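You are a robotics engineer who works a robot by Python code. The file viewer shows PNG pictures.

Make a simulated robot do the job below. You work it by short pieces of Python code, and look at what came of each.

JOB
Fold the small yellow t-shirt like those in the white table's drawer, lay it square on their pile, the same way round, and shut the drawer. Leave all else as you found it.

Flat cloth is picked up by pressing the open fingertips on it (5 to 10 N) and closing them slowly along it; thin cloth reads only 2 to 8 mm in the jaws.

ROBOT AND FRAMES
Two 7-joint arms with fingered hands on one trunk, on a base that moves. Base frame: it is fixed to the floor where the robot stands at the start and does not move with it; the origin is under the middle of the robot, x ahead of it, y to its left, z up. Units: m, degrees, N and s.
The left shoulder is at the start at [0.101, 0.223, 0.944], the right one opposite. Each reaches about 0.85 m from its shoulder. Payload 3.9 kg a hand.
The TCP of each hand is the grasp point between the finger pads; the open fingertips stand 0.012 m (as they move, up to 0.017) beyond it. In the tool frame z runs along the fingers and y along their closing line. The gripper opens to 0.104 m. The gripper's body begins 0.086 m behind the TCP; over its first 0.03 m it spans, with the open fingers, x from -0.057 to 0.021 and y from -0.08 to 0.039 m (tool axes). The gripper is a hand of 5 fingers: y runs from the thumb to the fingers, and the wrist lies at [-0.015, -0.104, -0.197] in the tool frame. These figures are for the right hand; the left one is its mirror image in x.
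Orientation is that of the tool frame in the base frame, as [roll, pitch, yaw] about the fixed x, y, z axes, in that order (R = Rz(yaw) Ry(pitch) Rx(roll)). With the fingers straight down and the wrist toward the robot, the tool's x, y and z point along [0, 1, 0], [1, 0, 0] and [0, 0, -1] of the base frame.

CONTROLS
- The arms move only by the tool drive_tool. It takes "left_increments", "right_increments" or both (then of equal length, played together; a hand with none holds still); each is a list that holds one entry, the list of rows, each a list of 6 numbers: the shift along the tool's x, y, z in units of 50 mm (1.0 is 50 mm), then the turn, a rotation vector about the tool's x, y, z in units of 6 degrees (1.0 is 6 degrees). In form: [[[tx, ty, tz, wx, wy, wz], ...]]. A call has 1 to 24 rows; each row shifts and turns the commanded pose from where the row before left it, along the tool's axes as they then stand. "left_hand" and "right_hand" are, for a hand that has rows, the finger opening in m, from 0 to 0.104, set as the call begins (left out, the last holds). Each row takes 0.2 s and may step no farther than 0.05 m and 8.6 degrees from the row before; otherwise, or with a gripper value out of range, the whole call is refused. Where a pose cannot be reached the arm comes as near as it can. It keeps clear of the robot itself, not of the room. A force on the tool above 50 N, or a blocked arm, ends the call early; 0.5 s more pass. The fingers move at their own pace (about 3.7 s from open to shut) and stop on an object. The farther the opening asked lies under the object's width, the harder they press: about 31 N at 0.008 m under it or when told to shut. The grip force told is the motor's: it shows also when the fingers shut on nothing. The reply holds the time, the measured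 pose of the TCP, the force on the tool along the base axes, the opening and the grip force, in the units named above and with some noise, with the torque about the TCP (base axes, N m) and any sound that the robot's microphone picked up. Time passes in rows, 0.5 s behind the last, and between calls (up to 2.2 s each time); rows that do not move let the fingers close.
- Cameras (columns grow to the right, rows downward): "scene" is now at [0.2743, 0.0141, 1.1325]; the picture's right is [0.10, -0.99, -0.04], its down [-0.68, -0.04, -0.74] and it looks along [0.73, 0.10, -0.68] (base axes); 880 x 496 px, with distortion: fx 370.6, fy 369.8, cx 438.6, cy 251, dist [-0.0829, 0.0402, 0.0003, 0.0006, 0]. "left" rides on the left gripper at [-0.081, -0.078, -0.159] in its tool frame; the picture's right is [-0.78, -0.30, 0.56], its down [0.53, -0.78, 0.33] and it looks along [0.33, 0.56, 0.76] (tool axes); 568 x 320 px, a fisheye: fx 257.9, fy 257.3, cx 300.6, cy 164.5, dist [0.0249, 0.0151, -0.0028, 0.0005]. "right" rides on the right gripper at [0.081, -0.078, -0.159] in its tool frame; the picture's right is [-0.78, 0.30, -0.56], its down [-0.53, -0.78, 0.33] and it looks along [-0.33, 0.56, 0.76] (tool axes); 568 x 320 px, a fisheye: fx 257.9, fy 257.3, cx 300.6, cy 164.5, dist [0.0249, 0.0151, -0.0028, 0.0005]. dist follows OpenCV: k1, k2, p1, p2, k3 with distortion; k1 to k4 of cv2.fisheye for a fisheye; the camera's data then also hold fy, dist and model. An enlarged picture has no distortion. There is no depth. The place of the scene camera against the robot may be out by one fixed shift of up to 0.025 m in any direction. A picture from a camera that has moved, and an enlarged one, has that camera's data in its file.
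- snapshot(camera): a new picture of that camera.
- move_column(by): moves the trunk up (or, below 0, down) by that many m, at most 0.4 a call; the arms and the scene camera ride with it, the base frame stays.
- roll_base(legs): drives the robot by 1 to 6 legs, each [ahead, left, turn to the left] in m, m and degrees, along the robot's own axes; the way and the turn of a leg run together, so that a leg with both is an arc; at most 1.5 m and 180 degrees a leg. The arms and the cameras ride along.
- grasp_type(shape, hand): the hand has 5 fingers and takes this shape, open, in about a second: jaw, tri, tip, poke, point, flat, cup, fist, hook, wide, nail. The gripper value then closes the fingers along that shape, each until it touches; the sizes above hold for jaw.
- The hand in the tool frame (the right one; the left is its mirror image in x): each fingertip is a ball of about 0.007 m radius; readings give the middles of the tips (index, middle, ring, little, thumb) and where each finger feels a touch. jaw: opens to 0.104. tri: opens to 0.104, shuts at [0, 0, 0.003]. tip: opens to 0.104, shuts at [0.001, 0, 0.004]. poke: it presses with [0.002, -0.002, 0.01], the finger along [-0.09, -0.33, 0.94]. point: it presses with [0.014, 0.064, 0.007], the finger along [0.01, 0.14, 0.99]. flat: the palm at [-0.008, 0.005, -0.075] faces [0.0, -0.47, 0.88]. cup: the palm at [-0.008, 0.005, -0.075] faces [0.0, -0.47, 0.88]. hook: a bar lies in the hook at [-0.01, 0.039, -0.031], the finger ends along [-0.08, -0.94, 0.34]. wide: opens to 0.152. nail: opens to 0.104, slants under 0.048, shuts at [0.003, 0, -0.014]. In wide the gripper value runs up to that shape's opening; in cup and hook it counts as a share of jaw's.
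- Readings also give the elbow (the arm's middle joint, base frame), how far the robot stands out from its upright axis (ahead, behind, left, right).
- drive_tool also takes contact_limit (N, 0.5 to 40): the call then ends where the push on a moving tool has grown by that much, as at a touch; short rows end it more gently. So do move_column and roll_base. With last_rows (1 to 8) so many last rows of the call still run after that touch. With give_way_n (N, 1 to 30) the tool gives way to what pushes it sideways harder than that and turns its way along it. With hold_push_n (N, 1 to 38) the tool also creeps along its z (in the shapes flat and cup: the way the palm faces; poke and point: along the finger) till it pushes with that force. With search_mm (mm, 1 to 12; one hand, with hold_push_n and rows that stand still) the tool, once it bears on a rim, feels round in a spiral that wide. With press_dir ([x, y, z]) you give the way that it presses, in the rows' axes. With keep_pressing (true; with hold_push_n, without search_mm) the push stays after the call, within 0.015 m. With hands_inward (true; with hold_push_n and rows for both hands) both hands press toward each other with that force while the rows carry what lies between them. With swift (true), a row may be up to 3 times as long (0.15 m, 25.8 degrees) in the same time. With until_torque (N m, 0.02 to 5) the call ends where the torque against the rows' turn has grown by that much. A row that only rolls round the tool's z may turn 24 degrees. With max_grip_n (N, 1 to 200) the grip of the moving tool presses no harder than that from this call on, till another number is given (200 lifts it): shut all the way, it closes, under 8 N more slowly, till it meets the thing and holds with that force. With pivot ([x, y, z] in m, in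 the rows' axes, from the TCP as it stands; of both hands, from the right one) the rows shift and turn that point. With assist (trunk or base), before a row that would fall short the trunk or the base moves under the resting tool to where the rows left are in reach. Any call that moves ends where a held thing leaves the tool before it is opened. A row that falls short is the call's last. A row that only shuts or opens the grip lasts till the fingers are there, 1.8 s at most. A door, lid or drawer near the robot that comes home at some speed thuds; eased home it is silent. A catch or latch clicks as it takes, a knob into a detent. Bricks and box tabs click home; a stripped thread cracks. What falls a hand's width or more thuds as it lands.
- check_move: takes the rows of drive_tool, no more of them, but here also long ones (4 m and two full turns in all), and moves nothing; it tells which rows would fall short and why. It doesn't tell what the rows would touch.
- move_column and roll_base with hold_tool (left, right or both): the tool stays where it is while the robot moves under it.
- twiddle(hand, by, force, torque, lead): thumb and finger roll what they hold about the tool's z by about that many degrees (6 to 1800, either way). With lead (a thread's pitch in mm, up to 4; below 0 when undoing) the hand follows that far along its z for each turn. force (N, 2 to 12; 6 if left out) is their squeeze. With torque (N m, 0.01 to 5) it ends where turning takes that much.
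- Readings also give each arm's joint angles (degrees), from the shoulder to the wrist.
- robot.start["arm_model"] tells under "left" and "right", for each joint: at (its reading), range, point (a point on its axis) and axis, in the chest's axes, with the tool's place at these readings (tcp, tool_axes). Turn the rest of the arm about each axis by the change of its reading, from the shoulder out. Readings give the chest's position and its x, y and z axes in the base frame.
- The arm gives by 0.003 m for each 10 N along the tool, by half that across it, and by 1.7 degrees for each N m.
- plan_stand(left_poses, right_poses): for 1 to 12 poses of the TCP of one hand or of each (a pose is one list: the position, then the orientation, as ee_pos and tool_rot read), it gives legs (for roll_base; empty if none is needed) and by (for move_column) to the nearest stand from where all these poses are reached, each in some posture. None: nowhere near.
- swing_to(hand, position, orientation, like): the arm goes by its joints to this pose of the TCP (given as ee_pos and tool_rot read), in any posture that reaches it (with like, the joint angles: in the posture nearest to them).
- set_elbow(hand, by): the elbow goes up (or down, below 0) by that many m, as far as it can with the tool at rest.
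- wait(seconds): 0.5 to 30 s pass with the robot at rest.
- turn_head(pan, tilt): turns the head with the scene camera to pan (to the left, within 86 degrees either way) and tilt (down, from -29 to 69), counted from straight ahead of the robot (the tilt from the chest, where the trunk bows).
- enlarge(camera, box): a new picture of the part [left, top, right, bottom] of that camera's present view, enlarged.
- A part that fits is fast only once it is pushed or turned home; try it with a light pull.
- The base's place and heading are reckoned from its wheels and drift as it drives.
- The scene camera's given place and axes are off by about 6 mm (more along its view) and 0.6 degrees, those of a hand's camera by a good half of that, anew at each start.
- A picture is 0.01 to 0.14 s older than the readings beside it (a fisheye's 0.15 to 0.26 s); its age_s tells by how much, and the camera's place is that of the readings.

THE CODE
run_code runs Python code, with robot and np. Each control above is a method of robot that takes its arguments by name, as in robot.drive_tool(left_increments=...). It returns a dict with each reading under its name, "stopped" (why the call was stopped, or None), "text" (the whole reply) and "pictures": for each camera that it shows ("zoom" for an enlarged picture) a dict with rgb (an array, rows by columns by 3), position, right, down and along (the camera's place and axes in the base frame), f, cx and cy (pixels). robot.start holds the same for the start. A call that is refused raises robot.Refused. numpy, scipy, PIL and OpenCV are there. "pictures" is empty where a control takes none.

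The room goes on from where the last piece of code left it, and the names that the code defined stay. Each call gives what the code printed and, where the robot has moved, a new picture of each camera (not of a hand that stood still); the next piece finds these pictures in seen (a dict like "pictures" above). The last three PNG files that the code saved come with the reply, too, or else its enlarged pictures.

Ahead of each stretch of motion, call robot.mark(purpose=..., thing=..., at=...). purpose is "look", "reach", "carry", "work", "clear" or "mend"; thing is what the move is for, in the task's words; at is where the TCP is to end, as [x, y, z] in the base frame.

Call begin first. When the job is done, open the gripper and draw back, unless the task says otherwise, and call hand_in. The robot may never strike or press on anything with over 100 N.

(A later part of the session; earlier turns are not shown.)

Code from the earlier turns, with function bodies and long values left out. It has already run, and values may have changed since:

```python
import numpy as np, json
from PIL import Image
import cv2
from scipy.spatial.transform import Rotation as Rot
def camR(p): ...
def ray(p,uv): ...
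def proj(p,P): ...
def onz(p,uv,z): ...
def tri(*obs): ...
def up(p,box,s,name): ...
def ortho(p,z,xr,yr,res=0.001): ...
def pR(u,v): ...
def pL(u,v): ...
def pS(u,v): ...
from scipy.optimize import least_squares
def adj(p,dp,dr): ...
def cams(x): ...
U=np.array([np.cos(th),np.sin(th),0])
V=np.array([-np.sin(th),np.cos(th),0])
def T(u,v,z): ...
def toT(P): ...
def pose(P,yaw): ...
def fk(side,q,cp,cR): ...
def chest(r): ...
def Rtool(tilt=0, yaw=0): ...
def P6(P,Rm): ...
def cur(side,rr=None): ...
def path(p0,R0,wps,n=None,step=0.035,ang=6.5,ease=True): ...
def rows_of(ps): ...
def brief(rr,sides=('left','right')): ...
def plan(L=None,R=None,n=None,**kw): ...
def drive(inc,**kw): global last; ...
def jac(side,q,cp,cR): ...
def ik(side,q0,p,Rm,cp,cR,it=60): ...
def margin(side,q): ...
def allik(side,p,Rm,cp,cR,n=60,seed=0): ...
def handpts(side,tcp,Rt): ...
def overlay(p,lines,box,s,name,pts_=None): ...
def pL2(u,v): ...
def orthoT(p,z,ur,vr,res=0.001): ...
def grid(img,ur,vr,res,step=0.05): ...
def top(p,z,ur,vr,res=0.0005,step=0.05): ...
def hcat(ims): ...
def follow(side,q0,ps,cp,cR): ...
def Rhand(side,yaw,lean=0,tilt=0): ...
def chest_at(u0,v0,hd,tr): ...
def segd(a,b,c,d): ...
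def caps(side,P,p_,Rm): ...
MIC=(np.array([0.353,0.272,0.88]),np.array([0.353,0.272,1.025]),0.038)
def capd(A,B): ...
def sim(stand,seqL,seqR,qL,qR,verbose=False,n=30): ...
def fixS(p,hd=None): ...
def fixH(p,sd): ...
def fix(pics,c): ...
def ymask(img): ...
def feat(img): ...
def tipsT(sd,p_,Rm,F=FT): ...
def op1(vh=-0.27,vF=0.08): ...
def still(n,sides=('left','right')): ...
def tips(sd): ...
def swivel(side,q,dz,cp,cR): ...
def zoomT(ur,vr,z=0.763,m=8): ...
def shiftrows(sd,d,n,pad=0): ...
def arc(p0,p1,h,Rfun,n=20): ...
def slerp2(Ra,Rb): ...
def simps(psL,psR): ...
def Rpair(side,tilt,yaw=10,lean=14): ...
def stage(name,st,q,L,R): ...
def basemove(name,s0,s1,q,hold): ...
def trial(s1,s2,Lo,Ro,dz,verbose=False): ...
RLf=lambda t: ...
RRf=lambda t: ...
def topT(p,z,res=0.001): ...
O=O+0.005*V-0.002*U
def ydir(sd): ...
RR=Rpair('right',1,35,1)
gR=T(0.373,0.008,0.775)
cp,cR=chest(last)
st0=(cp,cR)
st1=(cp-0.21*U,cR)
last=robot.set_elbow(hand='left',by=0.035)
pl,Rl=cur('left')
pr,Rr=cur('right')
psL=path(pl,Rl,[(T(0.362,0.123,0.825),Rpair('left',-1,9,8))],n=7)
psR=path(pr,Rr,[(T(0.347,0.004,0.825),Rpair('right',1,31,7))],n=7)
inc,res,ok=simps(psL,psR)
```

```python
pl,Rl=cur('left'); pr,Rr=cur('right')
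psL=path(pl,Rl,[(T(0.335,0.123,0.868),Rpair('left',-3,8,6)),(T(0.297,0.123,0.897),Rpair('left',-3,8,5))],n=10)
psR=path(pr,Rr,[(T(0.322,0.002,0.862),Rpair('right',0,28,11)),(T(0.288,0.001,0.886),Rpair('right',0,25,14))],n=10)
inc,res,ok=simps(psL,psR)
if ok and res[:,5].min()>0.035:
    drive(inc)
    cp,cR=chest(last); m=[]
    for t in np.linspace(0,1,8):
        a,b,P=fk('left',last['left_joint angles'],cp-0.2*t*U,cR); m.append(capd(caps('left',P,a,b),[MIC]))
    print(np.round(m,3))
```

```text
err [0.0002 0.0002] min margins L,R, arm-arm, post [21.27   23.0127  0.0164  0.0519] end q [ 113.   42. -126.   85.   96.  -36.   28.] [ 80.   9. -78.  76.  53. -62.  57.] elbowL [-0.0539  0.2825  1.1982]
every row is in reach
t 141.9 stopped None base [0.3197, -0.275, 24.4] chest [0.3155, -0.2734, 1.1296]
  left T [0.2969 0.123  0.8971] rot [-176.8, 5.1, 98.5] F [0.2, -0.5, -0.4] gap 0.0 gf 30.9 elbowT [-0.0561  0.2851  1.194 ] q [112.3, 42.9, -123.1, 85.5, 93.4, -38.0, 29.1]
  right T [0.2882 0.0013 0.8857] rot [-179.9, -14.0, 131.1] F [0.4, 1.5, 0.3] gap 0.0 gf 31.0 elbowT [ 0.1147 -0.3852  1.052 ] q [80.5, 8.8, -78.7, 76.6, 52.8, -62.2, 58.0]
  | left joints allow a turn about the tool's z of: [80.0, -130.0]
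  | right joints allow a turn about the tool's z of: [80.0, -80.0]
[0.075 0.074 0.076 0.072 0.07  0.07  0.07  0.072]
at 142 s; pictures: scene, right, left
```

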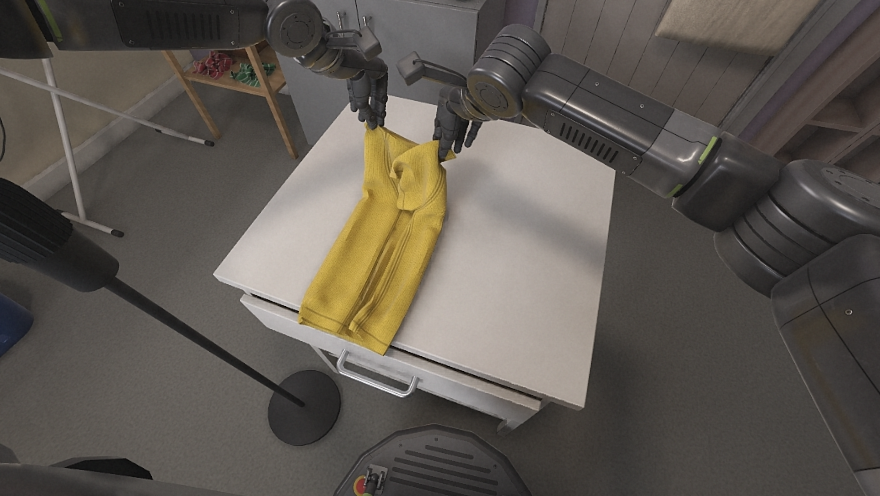

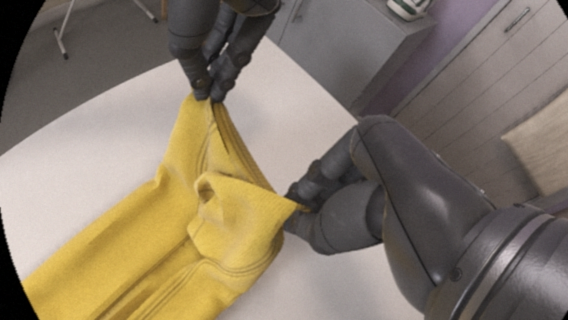

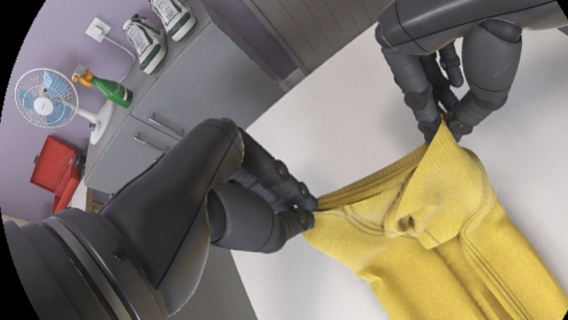

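```python
def leg_for(dvec,turn=0):
    h=np.radians(last['robot x, y, heading'][2]+turn/2)
    return [float(dvec[0]*np.cos(h)+dvec[1]*np.sin(h)),float(-dvec[0]*np.sin(h)+dvec[1]*np.cos(h)),float(turn)]
last=robot.roll_base(legs=[leg_for(-0.20*U)]); brief(last)
print(toT([*last['robot x, y, heading'][:2],0]))
```

```text
t 144.2 stopped None base [0.1289, -0.3307, 24.2] chest [0.126, -0.3304, 1.1296]
  left T [0.1006 0.1185 0.8969] rot [-176.8, 5.1, 98.2] F [0.2, -0.5, -0.3] gap 0.0 gf 31.2 elbowT [-0.2519  0.2815  1.193 ] q [112.2, 42.8, -123.0, 85.4, 93.5, -38.0, 29.0]
  right T [ 0.0915 -0.0033  0.8855] rot [-179.9, -13.9, 130.9] F [0.0, 1.4, 0.1] gap 0.0 gf 31.2 elbowT [-0.0842 -0.3888  1.052 ] q [80.5, 8.8, -78.7, 76.5, 52.8, -62.2, 57.9]
[-0.4678 -0.1855  0.    ]
at 145 s; pictures: scene, right, left
```

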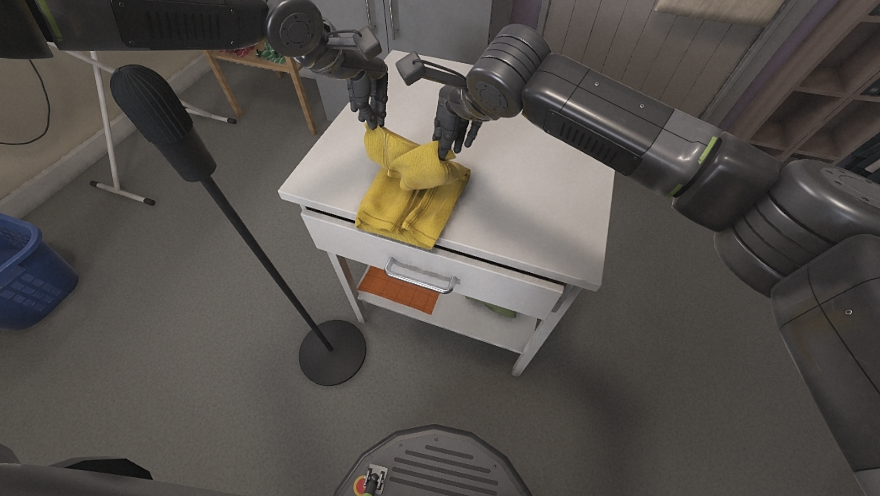

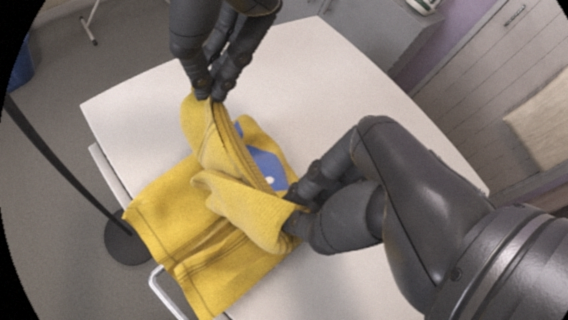

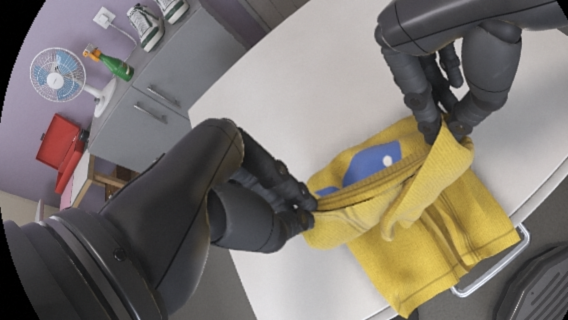

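```python
S6=dict(seen)
def regtable(p,show=None,rng=0.025):
    g=cv2.GaussianBlur(p['rgb'].astype(np.float32),(0,0),0.6); obs=[]
    E=[((0,v),(-1,0)) for v in np.linspace(-0.29,0.29,40)]+[((0.56,v),(1,0)) for v in np.linspace(-0.29,0.29,30)]+[((u,0.309),(0,1)) for u in np.linspace(0.02,0.54,40)]+[((u,-0.309),(0,-1)) for u in np.linspace(0.02,0.54,40)]
    s=np.arange(-rng,rng,0.0005)
    for (u,v),n in E:
        P=np.array([T(u+n[0]*t,v+n[1]*t,0.76) for t in s])
        if ((P-p['position'])@p['along']).min()<0.05: continue
        uv=proj(p,P).astype(np.float32)
        if uv.min()<2 or uv[:,0].max()>g.shape[1]-3 or uv[:,1].max()>g.shape[0]-3: continue
        c=cv2.remap(g,uv[:,:1],uv[:,1:],cv2.INTER_LINEAR)[:,0]; b=c[:,2]; 
        if b[:6].mean()<120 or (c[:6,0]-c[:6,2]).mean()>30: continue
        d=-np.gradient(cv2.GaussianBlur(b[:,None],(1,0),sigmaX=0,sigmaY=2)[:,0]); 
        k=np.where((d[1:-1]>d[:-2])&(d[1:-1]>=d[2:])&(d[1:-1]>max(0.8,0.35*d.max())))[0]
        if len(k): obs.append((u,v,n[0],n[1],s[k[0]+1]))
    o=np.array(obs)
    f=lambda x:o[:,2]*(x[0]-x[2]*o[:,1])+o[:,3]*(x[1]+x[2]*o[:,0])-o[:,4]
    r_=least_squares(f,np.zeros(3),loss='cauchy',f_scale=0.0015)
    cnt={k:int(((o[:,2]==k[0])&(o[:,3]==k[1])&(abs(f(r_.x))<0.003)).sum()) for k in [(-1,0),(1,0),(0,1),(0,-1)]}
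    print('du,dv (mm), deg',(r_.x*[1000,1000,57.3]).round(2),cnt); return r_.x
for c in ('scene','left','right'): regtable(fix(S6,c))
```

```text
du,dv (mm), deg [-8.88 -0.89  0.24] {(-1, 0): 26, (1, 0): 0, (0, 1): 23, (0, -1): 18}
du,dv (mm), deg [ 5.11 -3.46  0.49] {(-1, 0): 5, (1, 0): 18, (0, 1): 11, (0, -1): 1}
du,dv (mm), deg [ 1.35 -1.02  0.17] {(-1, 0): 11, (1, 0): 30, (0, 1): 23, (0, -1): 1}
at 145 s; pictures: none, as the robot has not moved
```

```python
O=O+0.001*U-0.0015*V
ur,vr=(-0.08,0.28),(-0.08,0.2)
zq=zoomT(ur,vr)
hcat([top(fixS(zq),0.764,ur,vr,0.0005),top(fix(S6,'left'),0.764,ur,vr,0.0005),top(fix(S6,'right'),0.764,ur,vr,0.0005)]).save('a.png')
pl,Rl=cur('left'); pr,Rr=cur('right')
psL=path(pl,Rl,[(T(0.04,0.121,0.852),Rpair('left',25,8,6)),(T(-0.003,0.121,0.790),Rpair('left',55,8,6))],n=16)
psR=path(pr,Rr,[(T(0.048,-0.002,0.845),Rpair('right',25,22,14)),(T(0.014,-0.003,0.790),Rpair('right',55,20,15))],n=16)
inc,res,ok=simps(psL,psR)
print(tipsT('left',*psL[-1],np.array(last['left_fingertips'])*[-1,1,1])); print(tipsT('right',*psR[-1],np.array(last['right_fingertips'])))
```

```text
err [0. 0.] min margins L,R, arm-arm, post [19.553  30.0402  0.013   0.0502] end q [ 47.  63. -92. 106. -75. -51. 136.] [  59.    7. -106.   90.  -38.  -78.   99.] elbowL [-0.3933  0.3384  1.0035]
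every row is in reach
[[ 0.0012  0.1135  0.79  ]
 [ 0.0043  0.1321  0.7902]
 [ 0.0021  0.1478  0.7913]
 [-0.0039  0.1631  0.8007]
 [-0.004   0.1219  0.7832]]
[[ 0.0159  0.0048  0.7869]
 [ 0.0233 -0.0121  0.7896]
 [ 0.0246 -0.028   0.7939]
 [ 0.0236 -0.0449  0.8049]
 [ 0.0123 -0.0081  0.7816]]
at 145 s; pictures: scene, a.png
```

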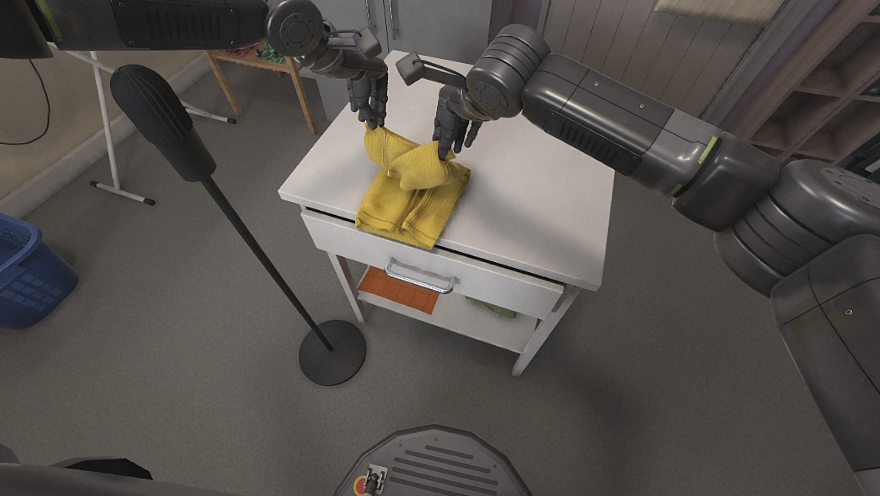

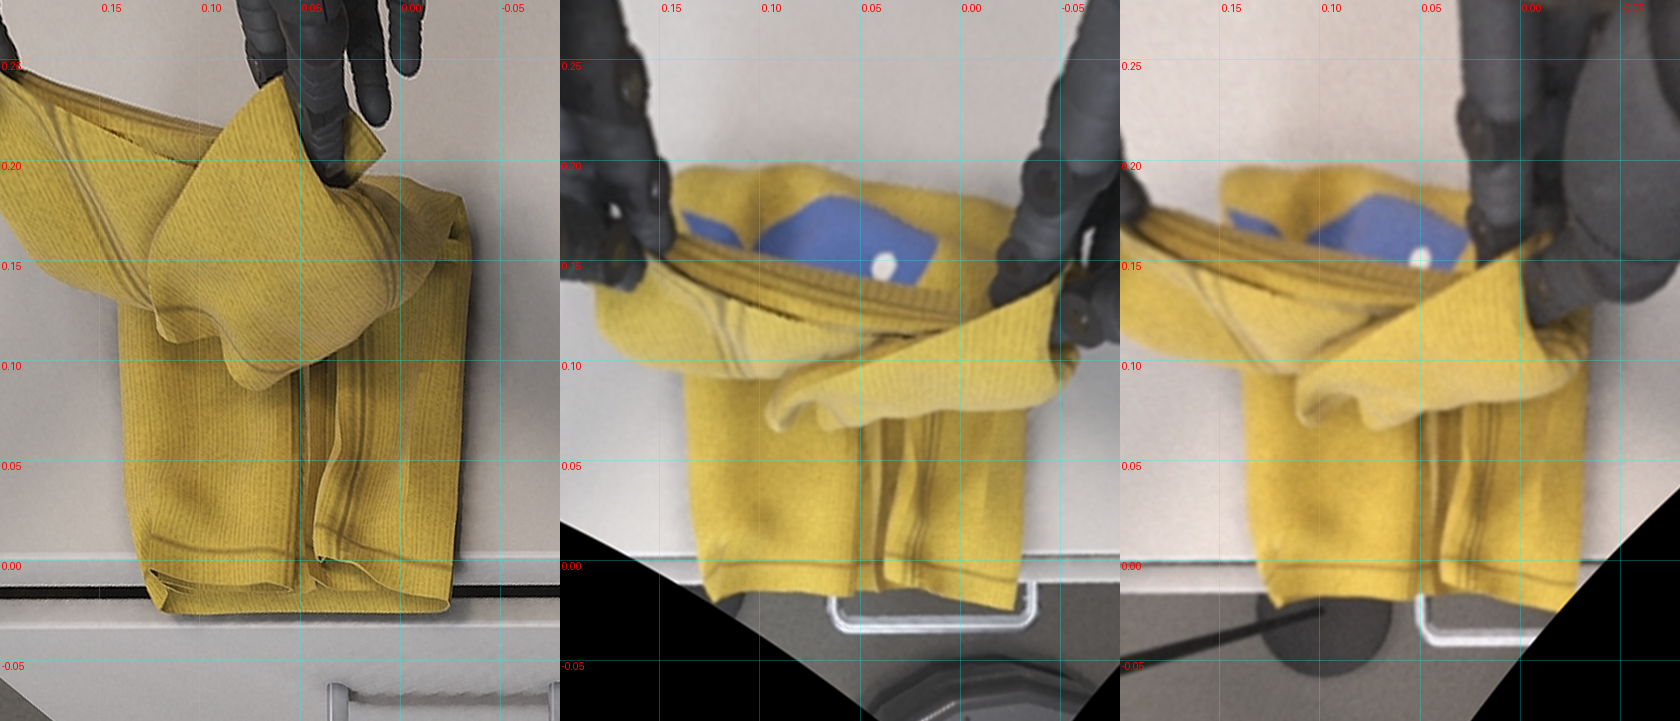

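```python
psL=path(pl,Rl,[(T(0.045,0.119,0.852),Rpair('left',25,8,6)),(T(0.004,0.118,0.798),Rpair('left',55,8,6))],n=18)
psR=path(pr,Rr,[(T(0.052,-0.005,0.843),Rpair('right',25,22,14)),(T(0.020,-0.007,0.798),Rpair('right',55,20,15))],n=18)
inc,res,ok=simps(psL,psR)
if ok and res[:,5].min()>0.035:
    drive(inc)
    zq=zoomT(ur,vr); top(fixS(zq),0.775,ur,vr,0.0004).save('a.png')
    hcat([Image.fromarray(robot.enlarge(camera='left',box=[260,60,560,300])['pictures']['zoom']['rgb']),Image.fromarray(robot.enlarge(camera='right',box=[110,50,370,300])['pictures']['zoom']['rgb'])]).save('b.png')
```

```text
err [0. 0.] min margins L,R, arm-arm, post [19.8826 31.2262  0.0143  0.0494] end q [ 47.  63. -91. 106. -74. -49. 135.] [  59.    8. -104.   92.  -38.  -77.   98.] elbowL [-0.3913  0.3381  1.004 ]
every row is in reach
t 149.2 stopped None base [0.1289, -0.3306, 24.2] chest [0.1243, -0.3307, 1.1293]
  left T [0.0035 0.1178 0.7985] rot [125.8, -3.0, 96.8] F [0.3, -1.1, -0.6] gap 0.0 gf 30.7 elbowT [-0.3955  0.337   1.002 ] q [45.5, 63.1, -88.7, 107.0, -73.5, -48.5, 133.4]
  right T [ 0.0208 -0.0071  0.7976] rot [129.4, 6.9, 130.2] F [2.0, 0.7, -0.2] gap 0.0 gf 30.7 elbowT [-0.1379 -0.3929  0.935 ] q [59.4, 8.5, -103.9, 91.9, -37.9, -76.8, 98.2]
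  | left joints allow a turn about the tool's z of: [100.0, -200.0]
  | right joints allow a turn about the tool's z of: [80.0, -110.0]
at 149 s; pictures: scene, right, left, a.png, b.png
```

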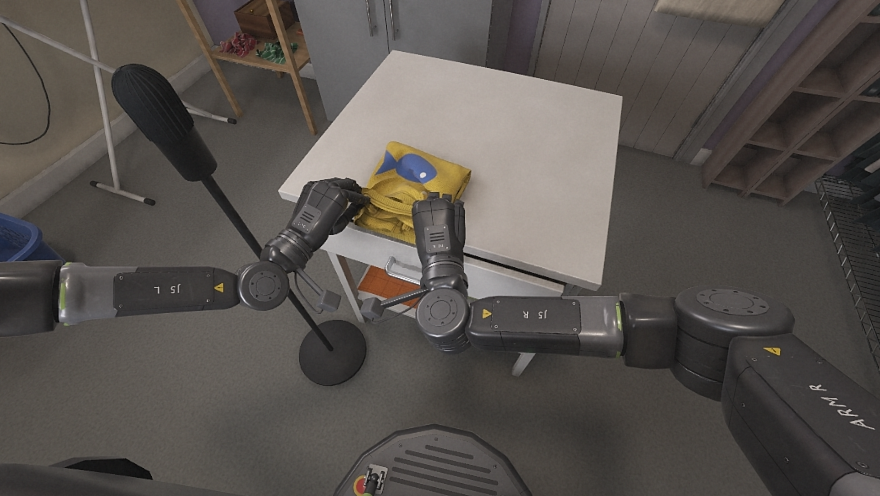

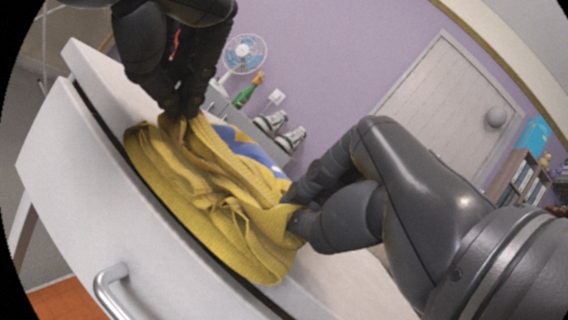

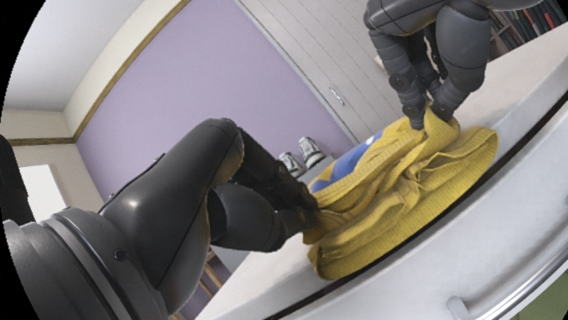

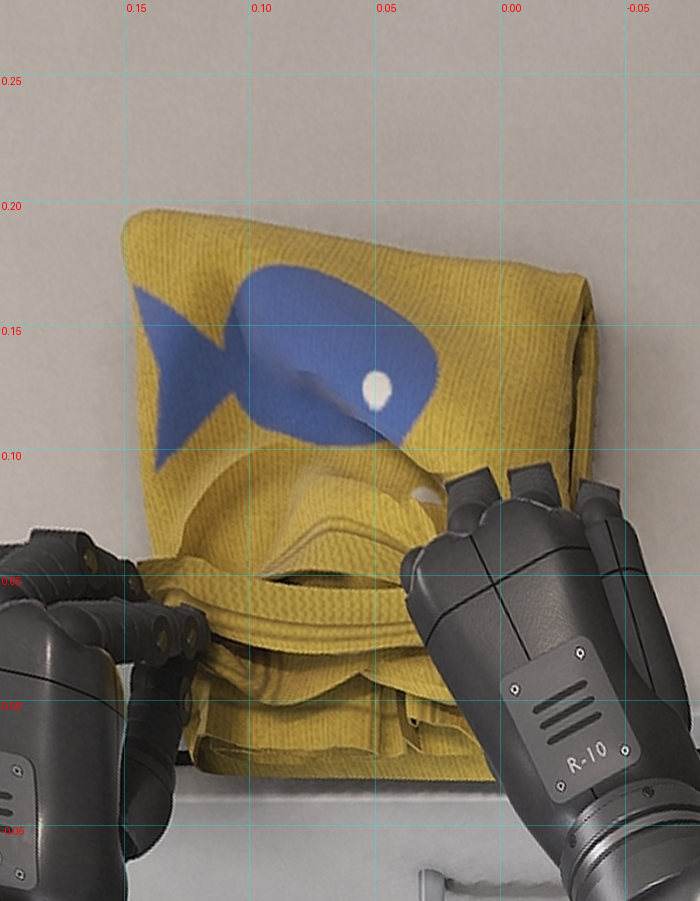

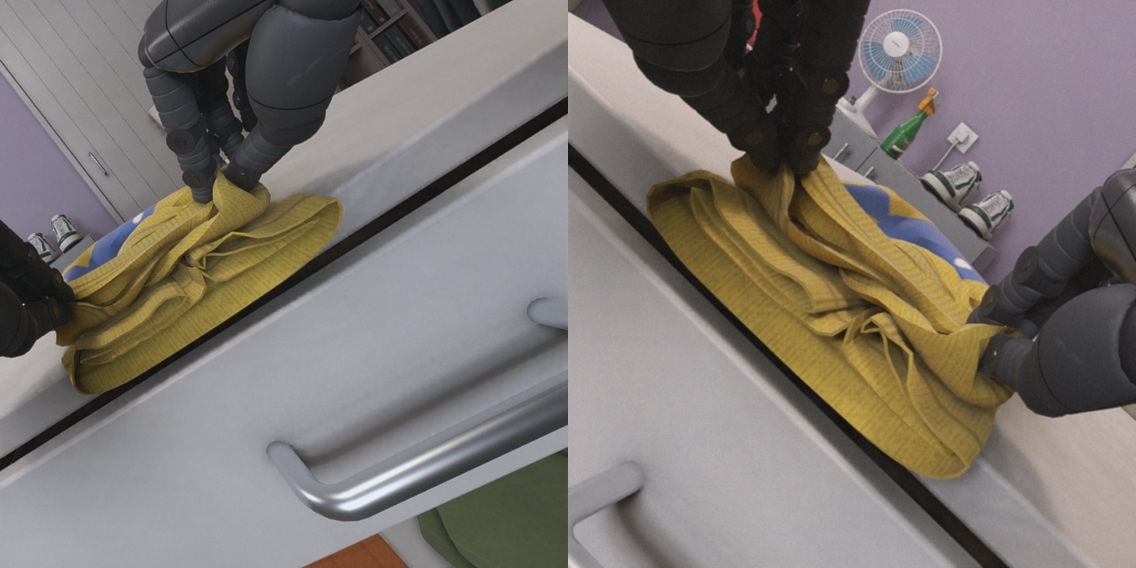

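```python
pl,Rl=cur('left'); pr,Rr=cur('right')
psL=path(pl,Rl,[(T(-0.031,0.119,0.792),Rpair('left',68,8,6))],n=10)
psR=path(pr,Rr,[(T(0.007,-0.008,0.794),Rpair('right',68,18,15))],n=10)
inc,res,ok=simps(psL,psR)
if ok and res[:,5].min()>0.035:
    drive(inc)
    zq=zoomT(ur,vr); top(fixS(zq),0.775,ur,vr,0.0004).save('a.png')
    hcat([Image.fromarray(robot.enlarge(camera='left',box=[260,60,560,300])['pictures']['zoom']['rgb']),Image.fromarray(robot.enlarge(camera='right',box=[110,50,370,300])['pictures']['zoom']['rgb'])]).save('b.png')
```

```text
err [0.0002 0.0002] min margins L,R, arm-arm, post [29.8229 28.141   0.0153  0.102 ] end q [ 39.  60. -91. 101. -91. -65. 142.] [  56.    5. -110.   84.  -53.  -84.  103.] elbowL [-0.4048  0.329   0.9778]
every row is in reach
t 151.6 stopped None base [0.1289, -0.3306, 24.2] chest [0.1241, -0.3308, 1.1293]
  left T [-0.0309  0.1186  0.7921] rot [112.6, -5.2, 97.6] F [0.8, -1.2, -0.5] gap 0.0 gf 31.4 elbowT [-0.4043  0.3281  0.978 ] q [38.1, 60.5, -90.4, 101.0, -91.9, -65.3, 141.9]
  right T [ 0.0068 -0.0079  0.7939] rot [116.3, 10.2, 127.1] F [2.7, 0.4, 0.0] gap 0.0 gf 30.9 elbowT [-0.1528 -0.3761  0.917 ] q [55.9, 5.2, -109.8, 84.5, -53.3, -84.3, 103.5]
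  | left joints allow a turn about the tool's z of: [230.0, -220.0]
  | right joints allow a turn about the tool's z of: [70.0, -140.0]
at 154 s; pictures: scene, right, left, a.png, b.png
```

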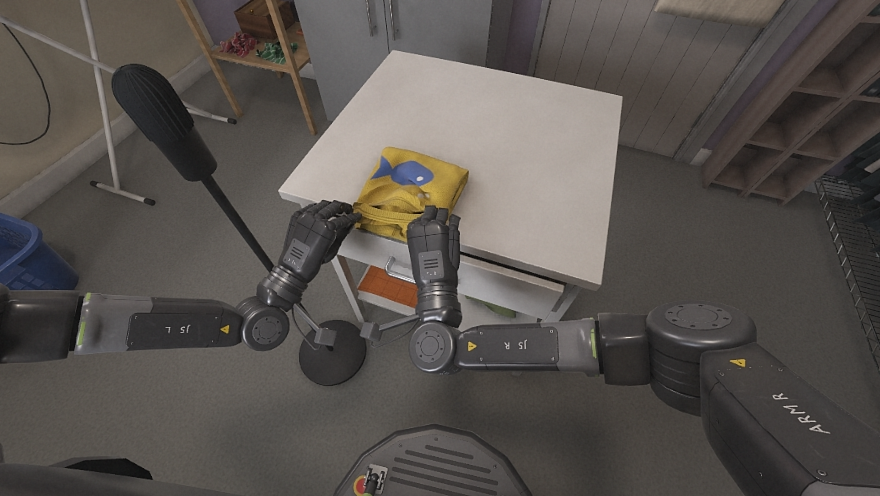

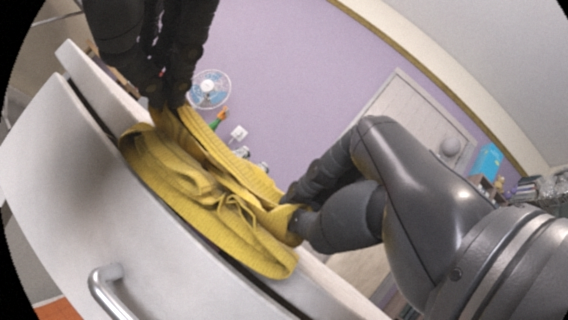

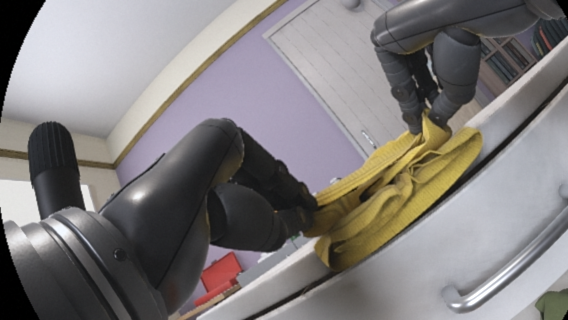

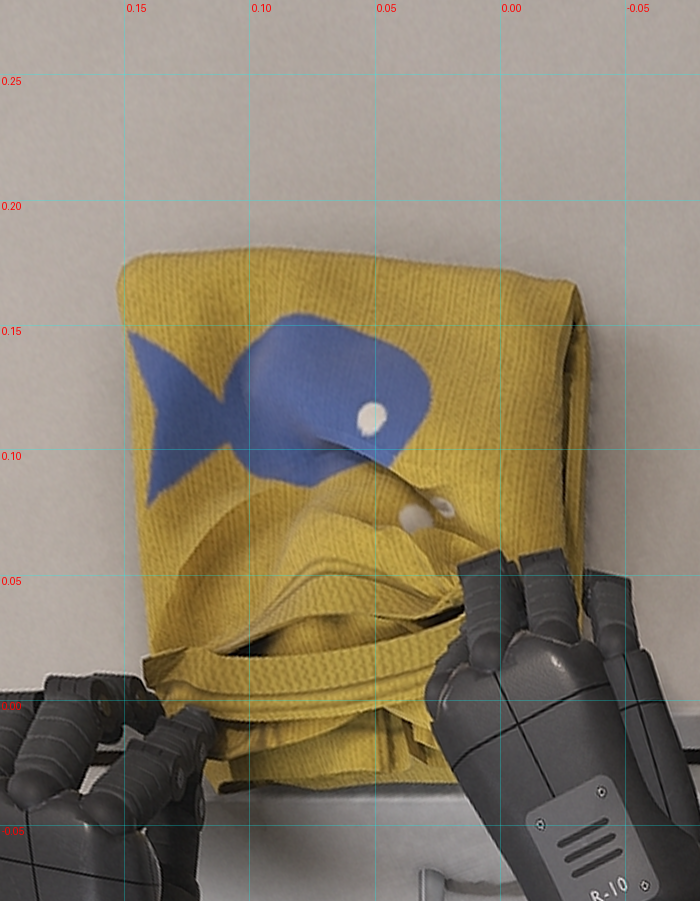

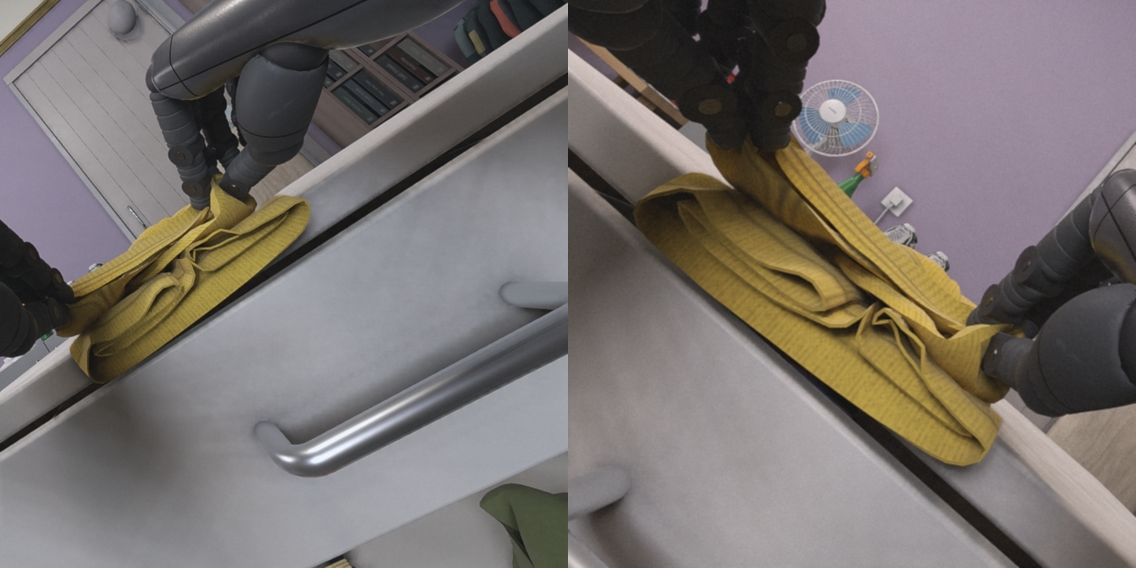

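```python
pl,Rl=cur('left'); pr,Rr=cur('right')
psL=path(pl,Rl,[(pl-0.003*U+[0,0,0.002],Rl)],n=4,ease=False); psL+=path(*psL[-1],[(pl-0.035*U+[0,0,-0.002],Rl),(pl-0.085*U+[0,0,0.02]+0.02*V,Rpair('left',60,8,6))],n=8)[1:]
psR=path(pr,Rr,[(pr-0.004*U+[0,0,0.003],Rr)],n=4,ease=False); psR+=path(*psR[-1],[(pr-0.045*U+[0,0,-0.002]-0.005*V,Rr),(pr-0.115*U+[0,0,0.015]-0.025*V,Rpair('right',60,14,10))],n=8)[1:]
inc,res,ok=simps(psL,psR)
if ok and res[:,5].min()>0.035:
    robot.mark(purpose='clear',thing='yellow t-shirt',at=psR[-1][0].tolist())
    drive(inc,left_hand=0.028,right_hand=0.028)
    zq=zoomT(ur,vr); top(fixS(zq),0.775,ur,vr,0.0004).save('a.png')
    hcat([Image.fromarray(robot.enlarge(camera='left',box=[260,60,500,280])['pictures']['zoom']['rgb']),Image.fromarray(robot.enlarge(camera='right',box=[110,50,340,270])['pictures']['zoom']['rgb'])]).save('b.png')
```

```text
err [0.0002 0.0002] min margins L,R, arm-arm, post [26.3091 12.3665  0.0185  0.1075] end q [ 34.  76. -93. 118. -90. -64. 139.] [  48.    4. -111.  102.  -54. -103.   90.] elbowL [-0.462   0.3592  1.0391]
every row is in reach
t 161.2 stopped None base [0.1289, -0.3306, 24.2] chest [0.123, -0.3309, 1.1295]
  left T [-0.1153  0.1394  0.8109] rot [120.6, -4.0, 97.2] F [0.1, -0.7, -0.7] gap 0.0276 gf 0.0 elbowT [-0.4602  0.3579  1.039 ] q [33.4, 75.7, -92.9, 117.6, -90.0, -64.7, 139.1]
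  right T [-0.1089 -0.0328  0.8093] rot [122.0, 7.1, 122.0] F [2.8, -0.3, -0.3] gap 0.0271 gf 0.0 elbowT [-0.2152 -0.3902  0.859 ] q [40.5, 6.2, -103.7, 102.2, -61.3, -96.1, 85.2]
  | left joints allow a turn about the tool's z of: [80.0, -190.0]
  | right joints allow a turn about the tool's z of: [50.0, -160.0]
at 161 s; pictures: scene, right, left, a.png, b.png
```

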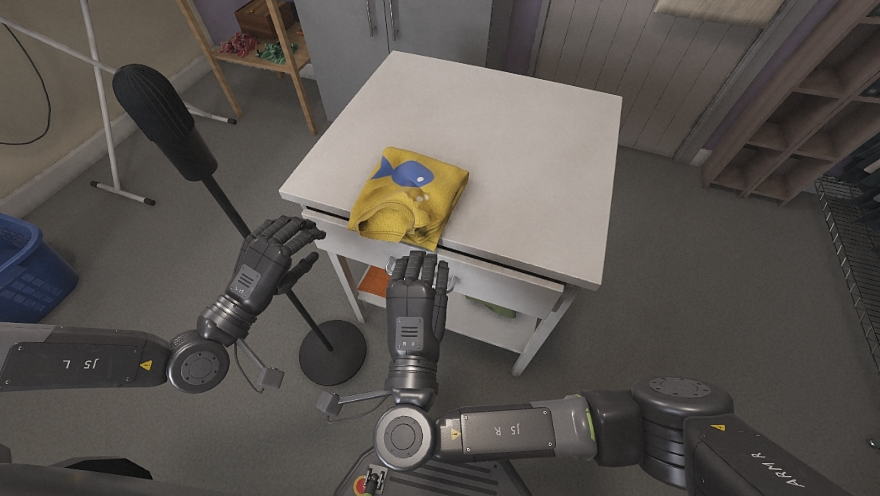

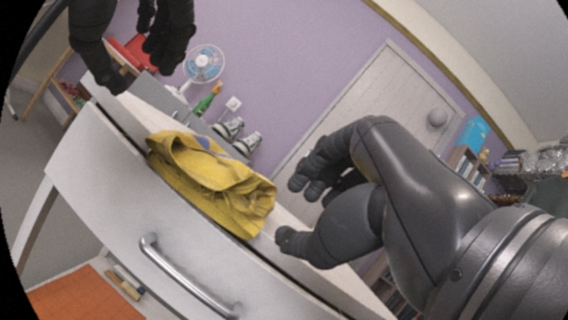

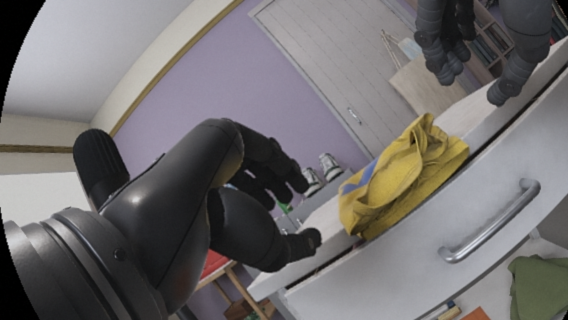

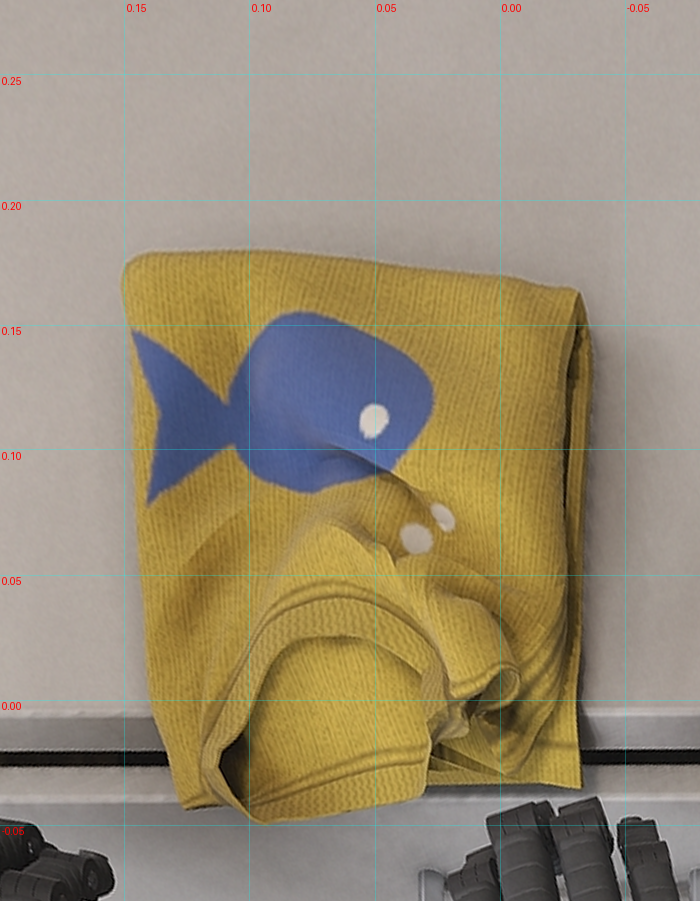

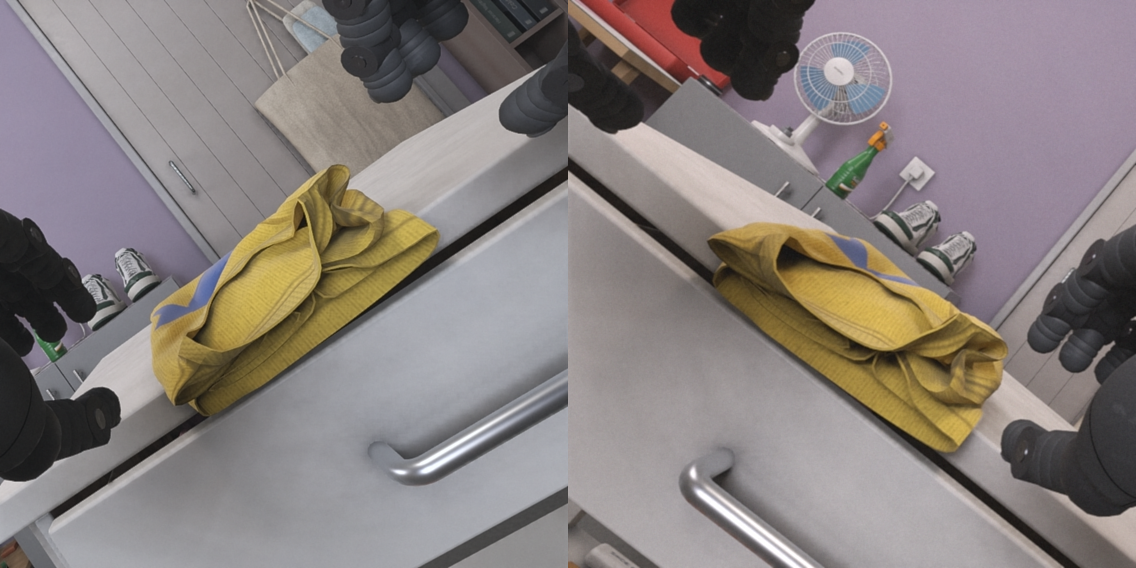

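```python
S7=dict(seen)
zs=robot.enlarge(camera='scene',box=[340,175,470,255])['pictures']['zoom']
za=robot.enlarge(camera='left',box=[385,100,480,185])['pictures']['zoom']
zb=robot.enlarge(camera='right',box=[200,150,295,250])['pictures']['zoom']
Image.fromarray(zs['rgb']).save('a.png'); hcat([Image.fromarray(za['rgb']),Image.fromarray(zb['rgb'])]).save('b.png')
```

```text
at 161 s; pictures: a.png, b.png
```

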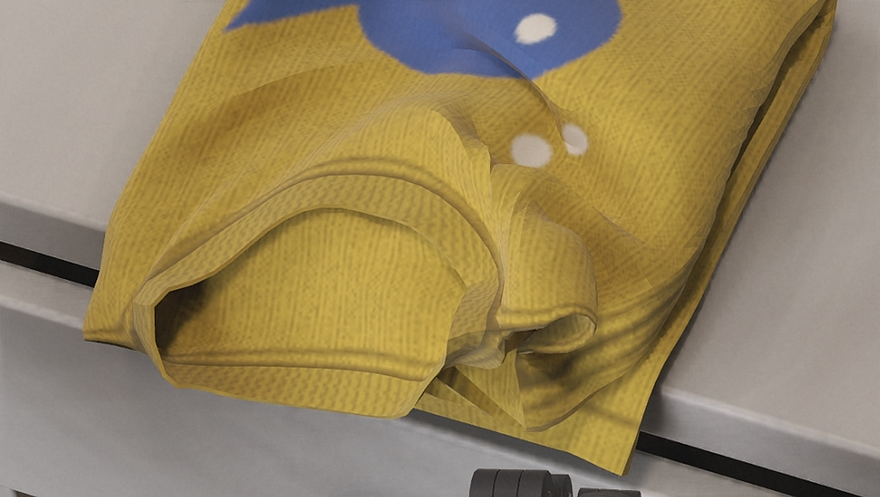

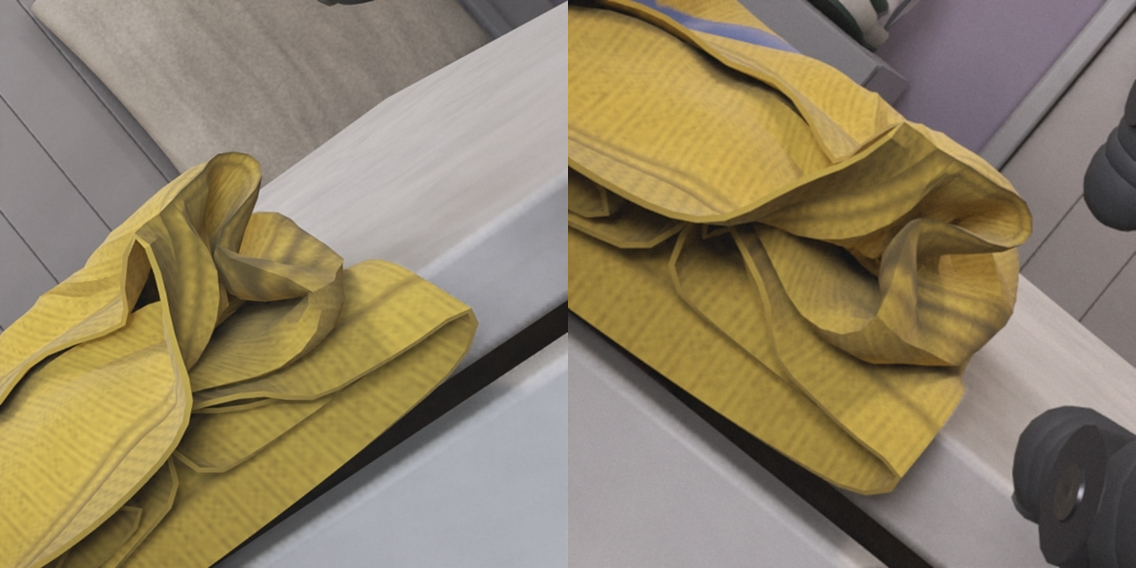

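```python
def virt(stand):
    x,y,h=last['robot x, y, heading']; Pn=T(stand[0],stand[1],0); hn=16.2+stand[2]
    Rz=Rot.from_euler('z',h-hn,degrees=True).as_matrix()
    return lambda w:(np.array([x,y,0])+Rz@(w[0]-Pn),Rz@w[1])
def vcheck(stand,L=None,R=None,k=3):
    f=virt(stand); kw={}
    for sd,w in (('left',L),('right',R)):
        if w:
            ps=[cur(sd)]
            for x in w: ps+=path(*ps[-1],[f(x)],n=k,ease=False)[1:]
            kw[sd+'_increments']=[rows_of(ps)]
    print(stand,robot.check_move(**kw)['text'].split('\nleft fingertips')[0].split('\nright fingertips')[0][:330])
Rh=Rtool(60)
seqR=[(T(-0.11,0.01,0.70),Rh),(T(-0.054,0.01,0.672),Rh),(T(-0.2,0.01,0.672),Rh),(T(-0.357,0.01,0.672),Rh),(T(-0.39,0.01,0.695),Rh),(T(-0.36,0.0,0.82),Rtool(50)),(T(-0.05,0,0.77),Rpair('right',65,18,12))]
for st in [(-0.6,0.12,0),(-0.6,0.12,-8),(-0.63,0.10,-5),(-0.58,0.15,-10)]:
    vcheck(st,R=seqR)
```

```text
(-0.6, 0.12, 0) right hand would fall short: row 16, 17, 18, 19, 20 (row 16: the arm would meet the robot's body; short by 0.009 m and 1.0 degrees; another posture of the arm reaches the last pose; with assist the robot looks for a place from which the rows are in reach)
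(-0.6, 0.12, -8) right hand would fall short: row 16, 17, 18, 19 (row 16: the arm would meet the robot's body; short by 0.004 m and 0.0 degrees; another posture of the arm reaches the last pose; with assist the robot looks for a place from which the rows are in reach)
(-0.63, 0.1, -5) right hand would fall short: row 17, 18, 19 (row 17: the arm would meet the robot's body; short by 0.035 m and 3.0 degrees; another posture of the arm reaches the last pose; with assist the robot looks for a place from which the rows are in reach)
(-0.58, 0.15, -10) right hand would fall short: row 17, 18 (row 17: the arm would meet the robot's body; short by 0.015 m and 1.0 degrees; another posture of the arm reaches the last pose; with assist the robot looks for a place from which the rows are in reach)
at 161 s; pictures: scene
```

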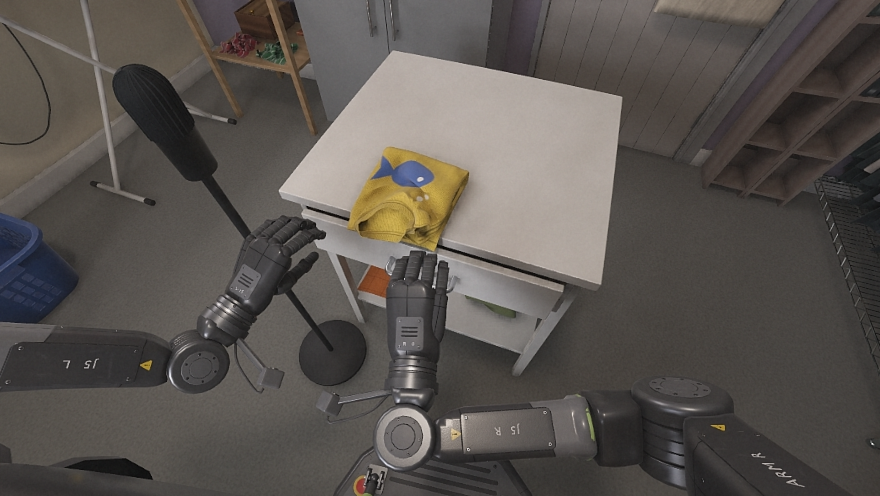

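```python
seqR=[(T(-0.11,0.01,0.70),Rh),(T(-0.357,0.01,0.672),Rh),(T(-0.39,0.01,0.695),Rh),(T(-0.39,-0.08,0.74),Rtool(58,8)),(T(-0.34,-0.11,0.82),Rtool(55,10)),(T(-0.05,0,0.77),Rpair('right',65,18,12))]
Lo,Ro=(8,6),(18,14)
cL=[(T(-0.06,0.113,0.76),RLf(70)),(T(-0.01,0.113,0.77),RLf(70)),(T(-0.04,0.183,0.90),RLf(30)),(T(-0.02,0.183,0.86),RLf(25)),(T(-0.18,0.183,0.68),RLf(25)),(T(-0.24,0.183,0.80),RLf(25))]
cR_=[(T(-0.06,-0.005,0.76),RRf(70)),(T(-0.01,-0.005,0.77),RRf(70)),(T(-0.04,0.065,0.90),RRf(30)),(T(-0.02,0.065,0.86),RRf(25)),(T(-0.18,0.065,0.68),RRf(25)),(T(-0.24,0.065,0.80),RRf(25))]
for st in [(-0.6,0.12,-5),(-0.6,0.10,0)]:
    vcheck(st,R=seqR); vcheck(st,L=cL,R=cR_)
    q={sd:np.array(last[sd+'_joint angles']) for sd in ('left','right')}
    s_=chest_at(*st,0.16)
    for a_,b_ in zip(cL,cR_): q=stage('x',s_,q,[a_],[b_])
```

```text
(-0.6, 0.12, -5) every row is in reach
(-0.6, 0.12, -5) every row is in reach
x err [0. 0.] mins [26.4   18.9    0.002  0.041] [ 38.  20. -86.  79. -78. -73. 115.] [  58.   33. -111.   83.  -78.  -65.  135.] elL [-0.37  0.42  0.87]
x err [0. 0.] mins [41.417 31.914  0.002  0.126] [ 42.  18. -84.  73. -76. -68. 119.] [  61.   29. -110.   75.  -78.  -61.  140.] elL [-0.35  0.41  0.88]
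x err [0. 0.] mins [26.2   31.914  0.002  0.035] [ 58.  40. -68. 118.   3. -71.  72.] [  96.   32. -111.  107.   10.  -43.   97.] elL [-0.32  0.52  0.98]
x err [0. 0.] mins [26.2   34.18   0.002  0.031] [ 57.  38. -69. 110.   7. -66.  71.] [  94.   29. -113.   98.   14.  -37.   96.] elL [-0.32  0.51  0.97]
x err [0. 0.] mins [28.707 32.805  0.002  0.031] [ 29.  39. -80. 112. -32. -66.  92.] [  62.   33. -114.  106.  -26.  -53.  110.] elL [-0.42  0.52  0.89]
x err [0. 0.] mins [ 5.147 10.225  0.002  0.124] [ 31.  42. -79. 139. -26. -86.  79.] [  71.   39. -113.  134.  -14.  -69.   99.] elL [-0.42  0.53  0.9 ]
(-0.6, 0.1, 0) every row is in reach
(-0.6, 0.1, 0) every row is in reach
x err [0. 0.] mins [26.4   18.9    0.002  0.053] [ 39.  19. -87.  78. -80. -69. 118.] [  56.   36. -110.   87.  -76.  -69.  131.] elL [-0.39  0.41  0.87]
x err [0. 0.] mins [39.209 36.445  0.002  0.126] [ 43.  16. -85.  70. -78. -65. 122.] [  60.   33. -109.   79.  -75.  -64.  136.] elL [-0.37  0.39  0.88]
x err [0. 0.] mins [29.17  33.426  0.002  0.035] [ 61.  38. -71. 115.   5. -67.  71.] [  92.   36. -106.  111.   10.  -49.   94.] elL [-0.34  0.51  0.99]
x err [0. 0.] mins [29.17  33.426  0.002  0.031] [ 61.  36. -72. 106.   9. -62.  69.] [  90.   33. -108.  102.   14.  -42.   93.] elL [-0.33  0.5   0.98]
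x err [0. 0.] mins [30.845 34.255  0.002  0.031] [ 32.  39. -81. 111. -30. -61.  90.] [  59.   35. -112.  108.  -26.  -57.  109.] elL [-0.44  0.51  0.89]
x err [0. 0.] mins [6.09  8.736 0.002 0.124] [ 34.  43. -80. 138. -23. -81.  79.] [  66.   40. -110.  135.  -15.  -75.   98.] elL [-0.44  0.53  0.91]
at 161 s; pictures: scene
```

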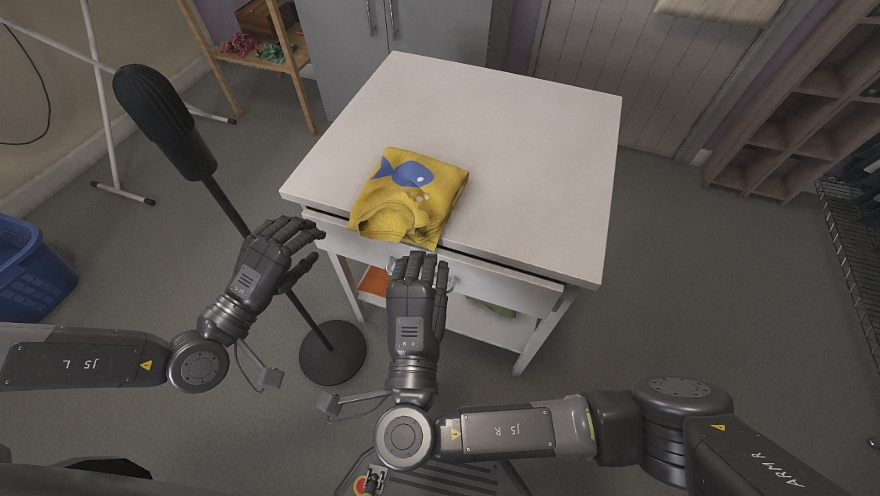

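```python
bt=toT([*last['robot x, y, heading'][:2],0]); h0=last['robot x, y, heading'][2]-16.2
q={sd:np.array(last[sd+'_joint angles']) for sd in ('left','right')}
q=basemove('go',(bt[0],bt[1],h0,0.16),(-0.6,0.11,-2,0.16),q,True); print(q)
dv=(-0.6-bt[0])*U+(0.11-bt[1])*V
robot.mark(purpose='reach',thing='drawer handle',at=T(-0.054,0.01,0.672).tolist())
last=robot.roll_base(legs=[leg_for(dv,-2-h0)],hold_tool='both'); brief(last)
print(toT([*last['robot x, y, heading'][:2],0]))
last=robot.turn_head(pan=-2,tilt=45)
```

```text
go post [0.11 0.11 0.11 0.11 0.11 0.11 0.11 0.11 0.11]
{'left': array([ 37.6465,  31.0316, -85.3617, 107.8379, -63.4309, -72.9578,  96.8093]), 'right': array([  57.9371,   48.6845, -106.7825,  110.4828,  -64.1498,  -65.5572,  117.6667])}
t 168.2 stopped None base [-0.0729, -0.0867, 13.4] chest [-0.0772, -0.089, 1.1293]
  left T [-0.1103  0.1295  0.8111] rot [120.9, -3.9, 96.0] F [0.5, -0.8, -0.6] gap 0.0276 gf 0.0 elbowT [-0.3793  0.4749  0.888 ] q [38.7, 31.8, -86.5, 108.3, -62.9, -73.1, 97.6]
  right T [-0.105  -0.0433  0.8088] rot [122.0, 7.1, 121.0] F [2.9, -0.6, -0.6] gap 0.0271 gf 0.0 elbowT [-0.3999 -0.3594  0.983 ] q [57.6, 48.4, -106.4, 110.6, -63.7, -66.0, 116.8]
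[-0.5945  0.1067  0.    ]
at 169 s; pictures: scene, right, left
```

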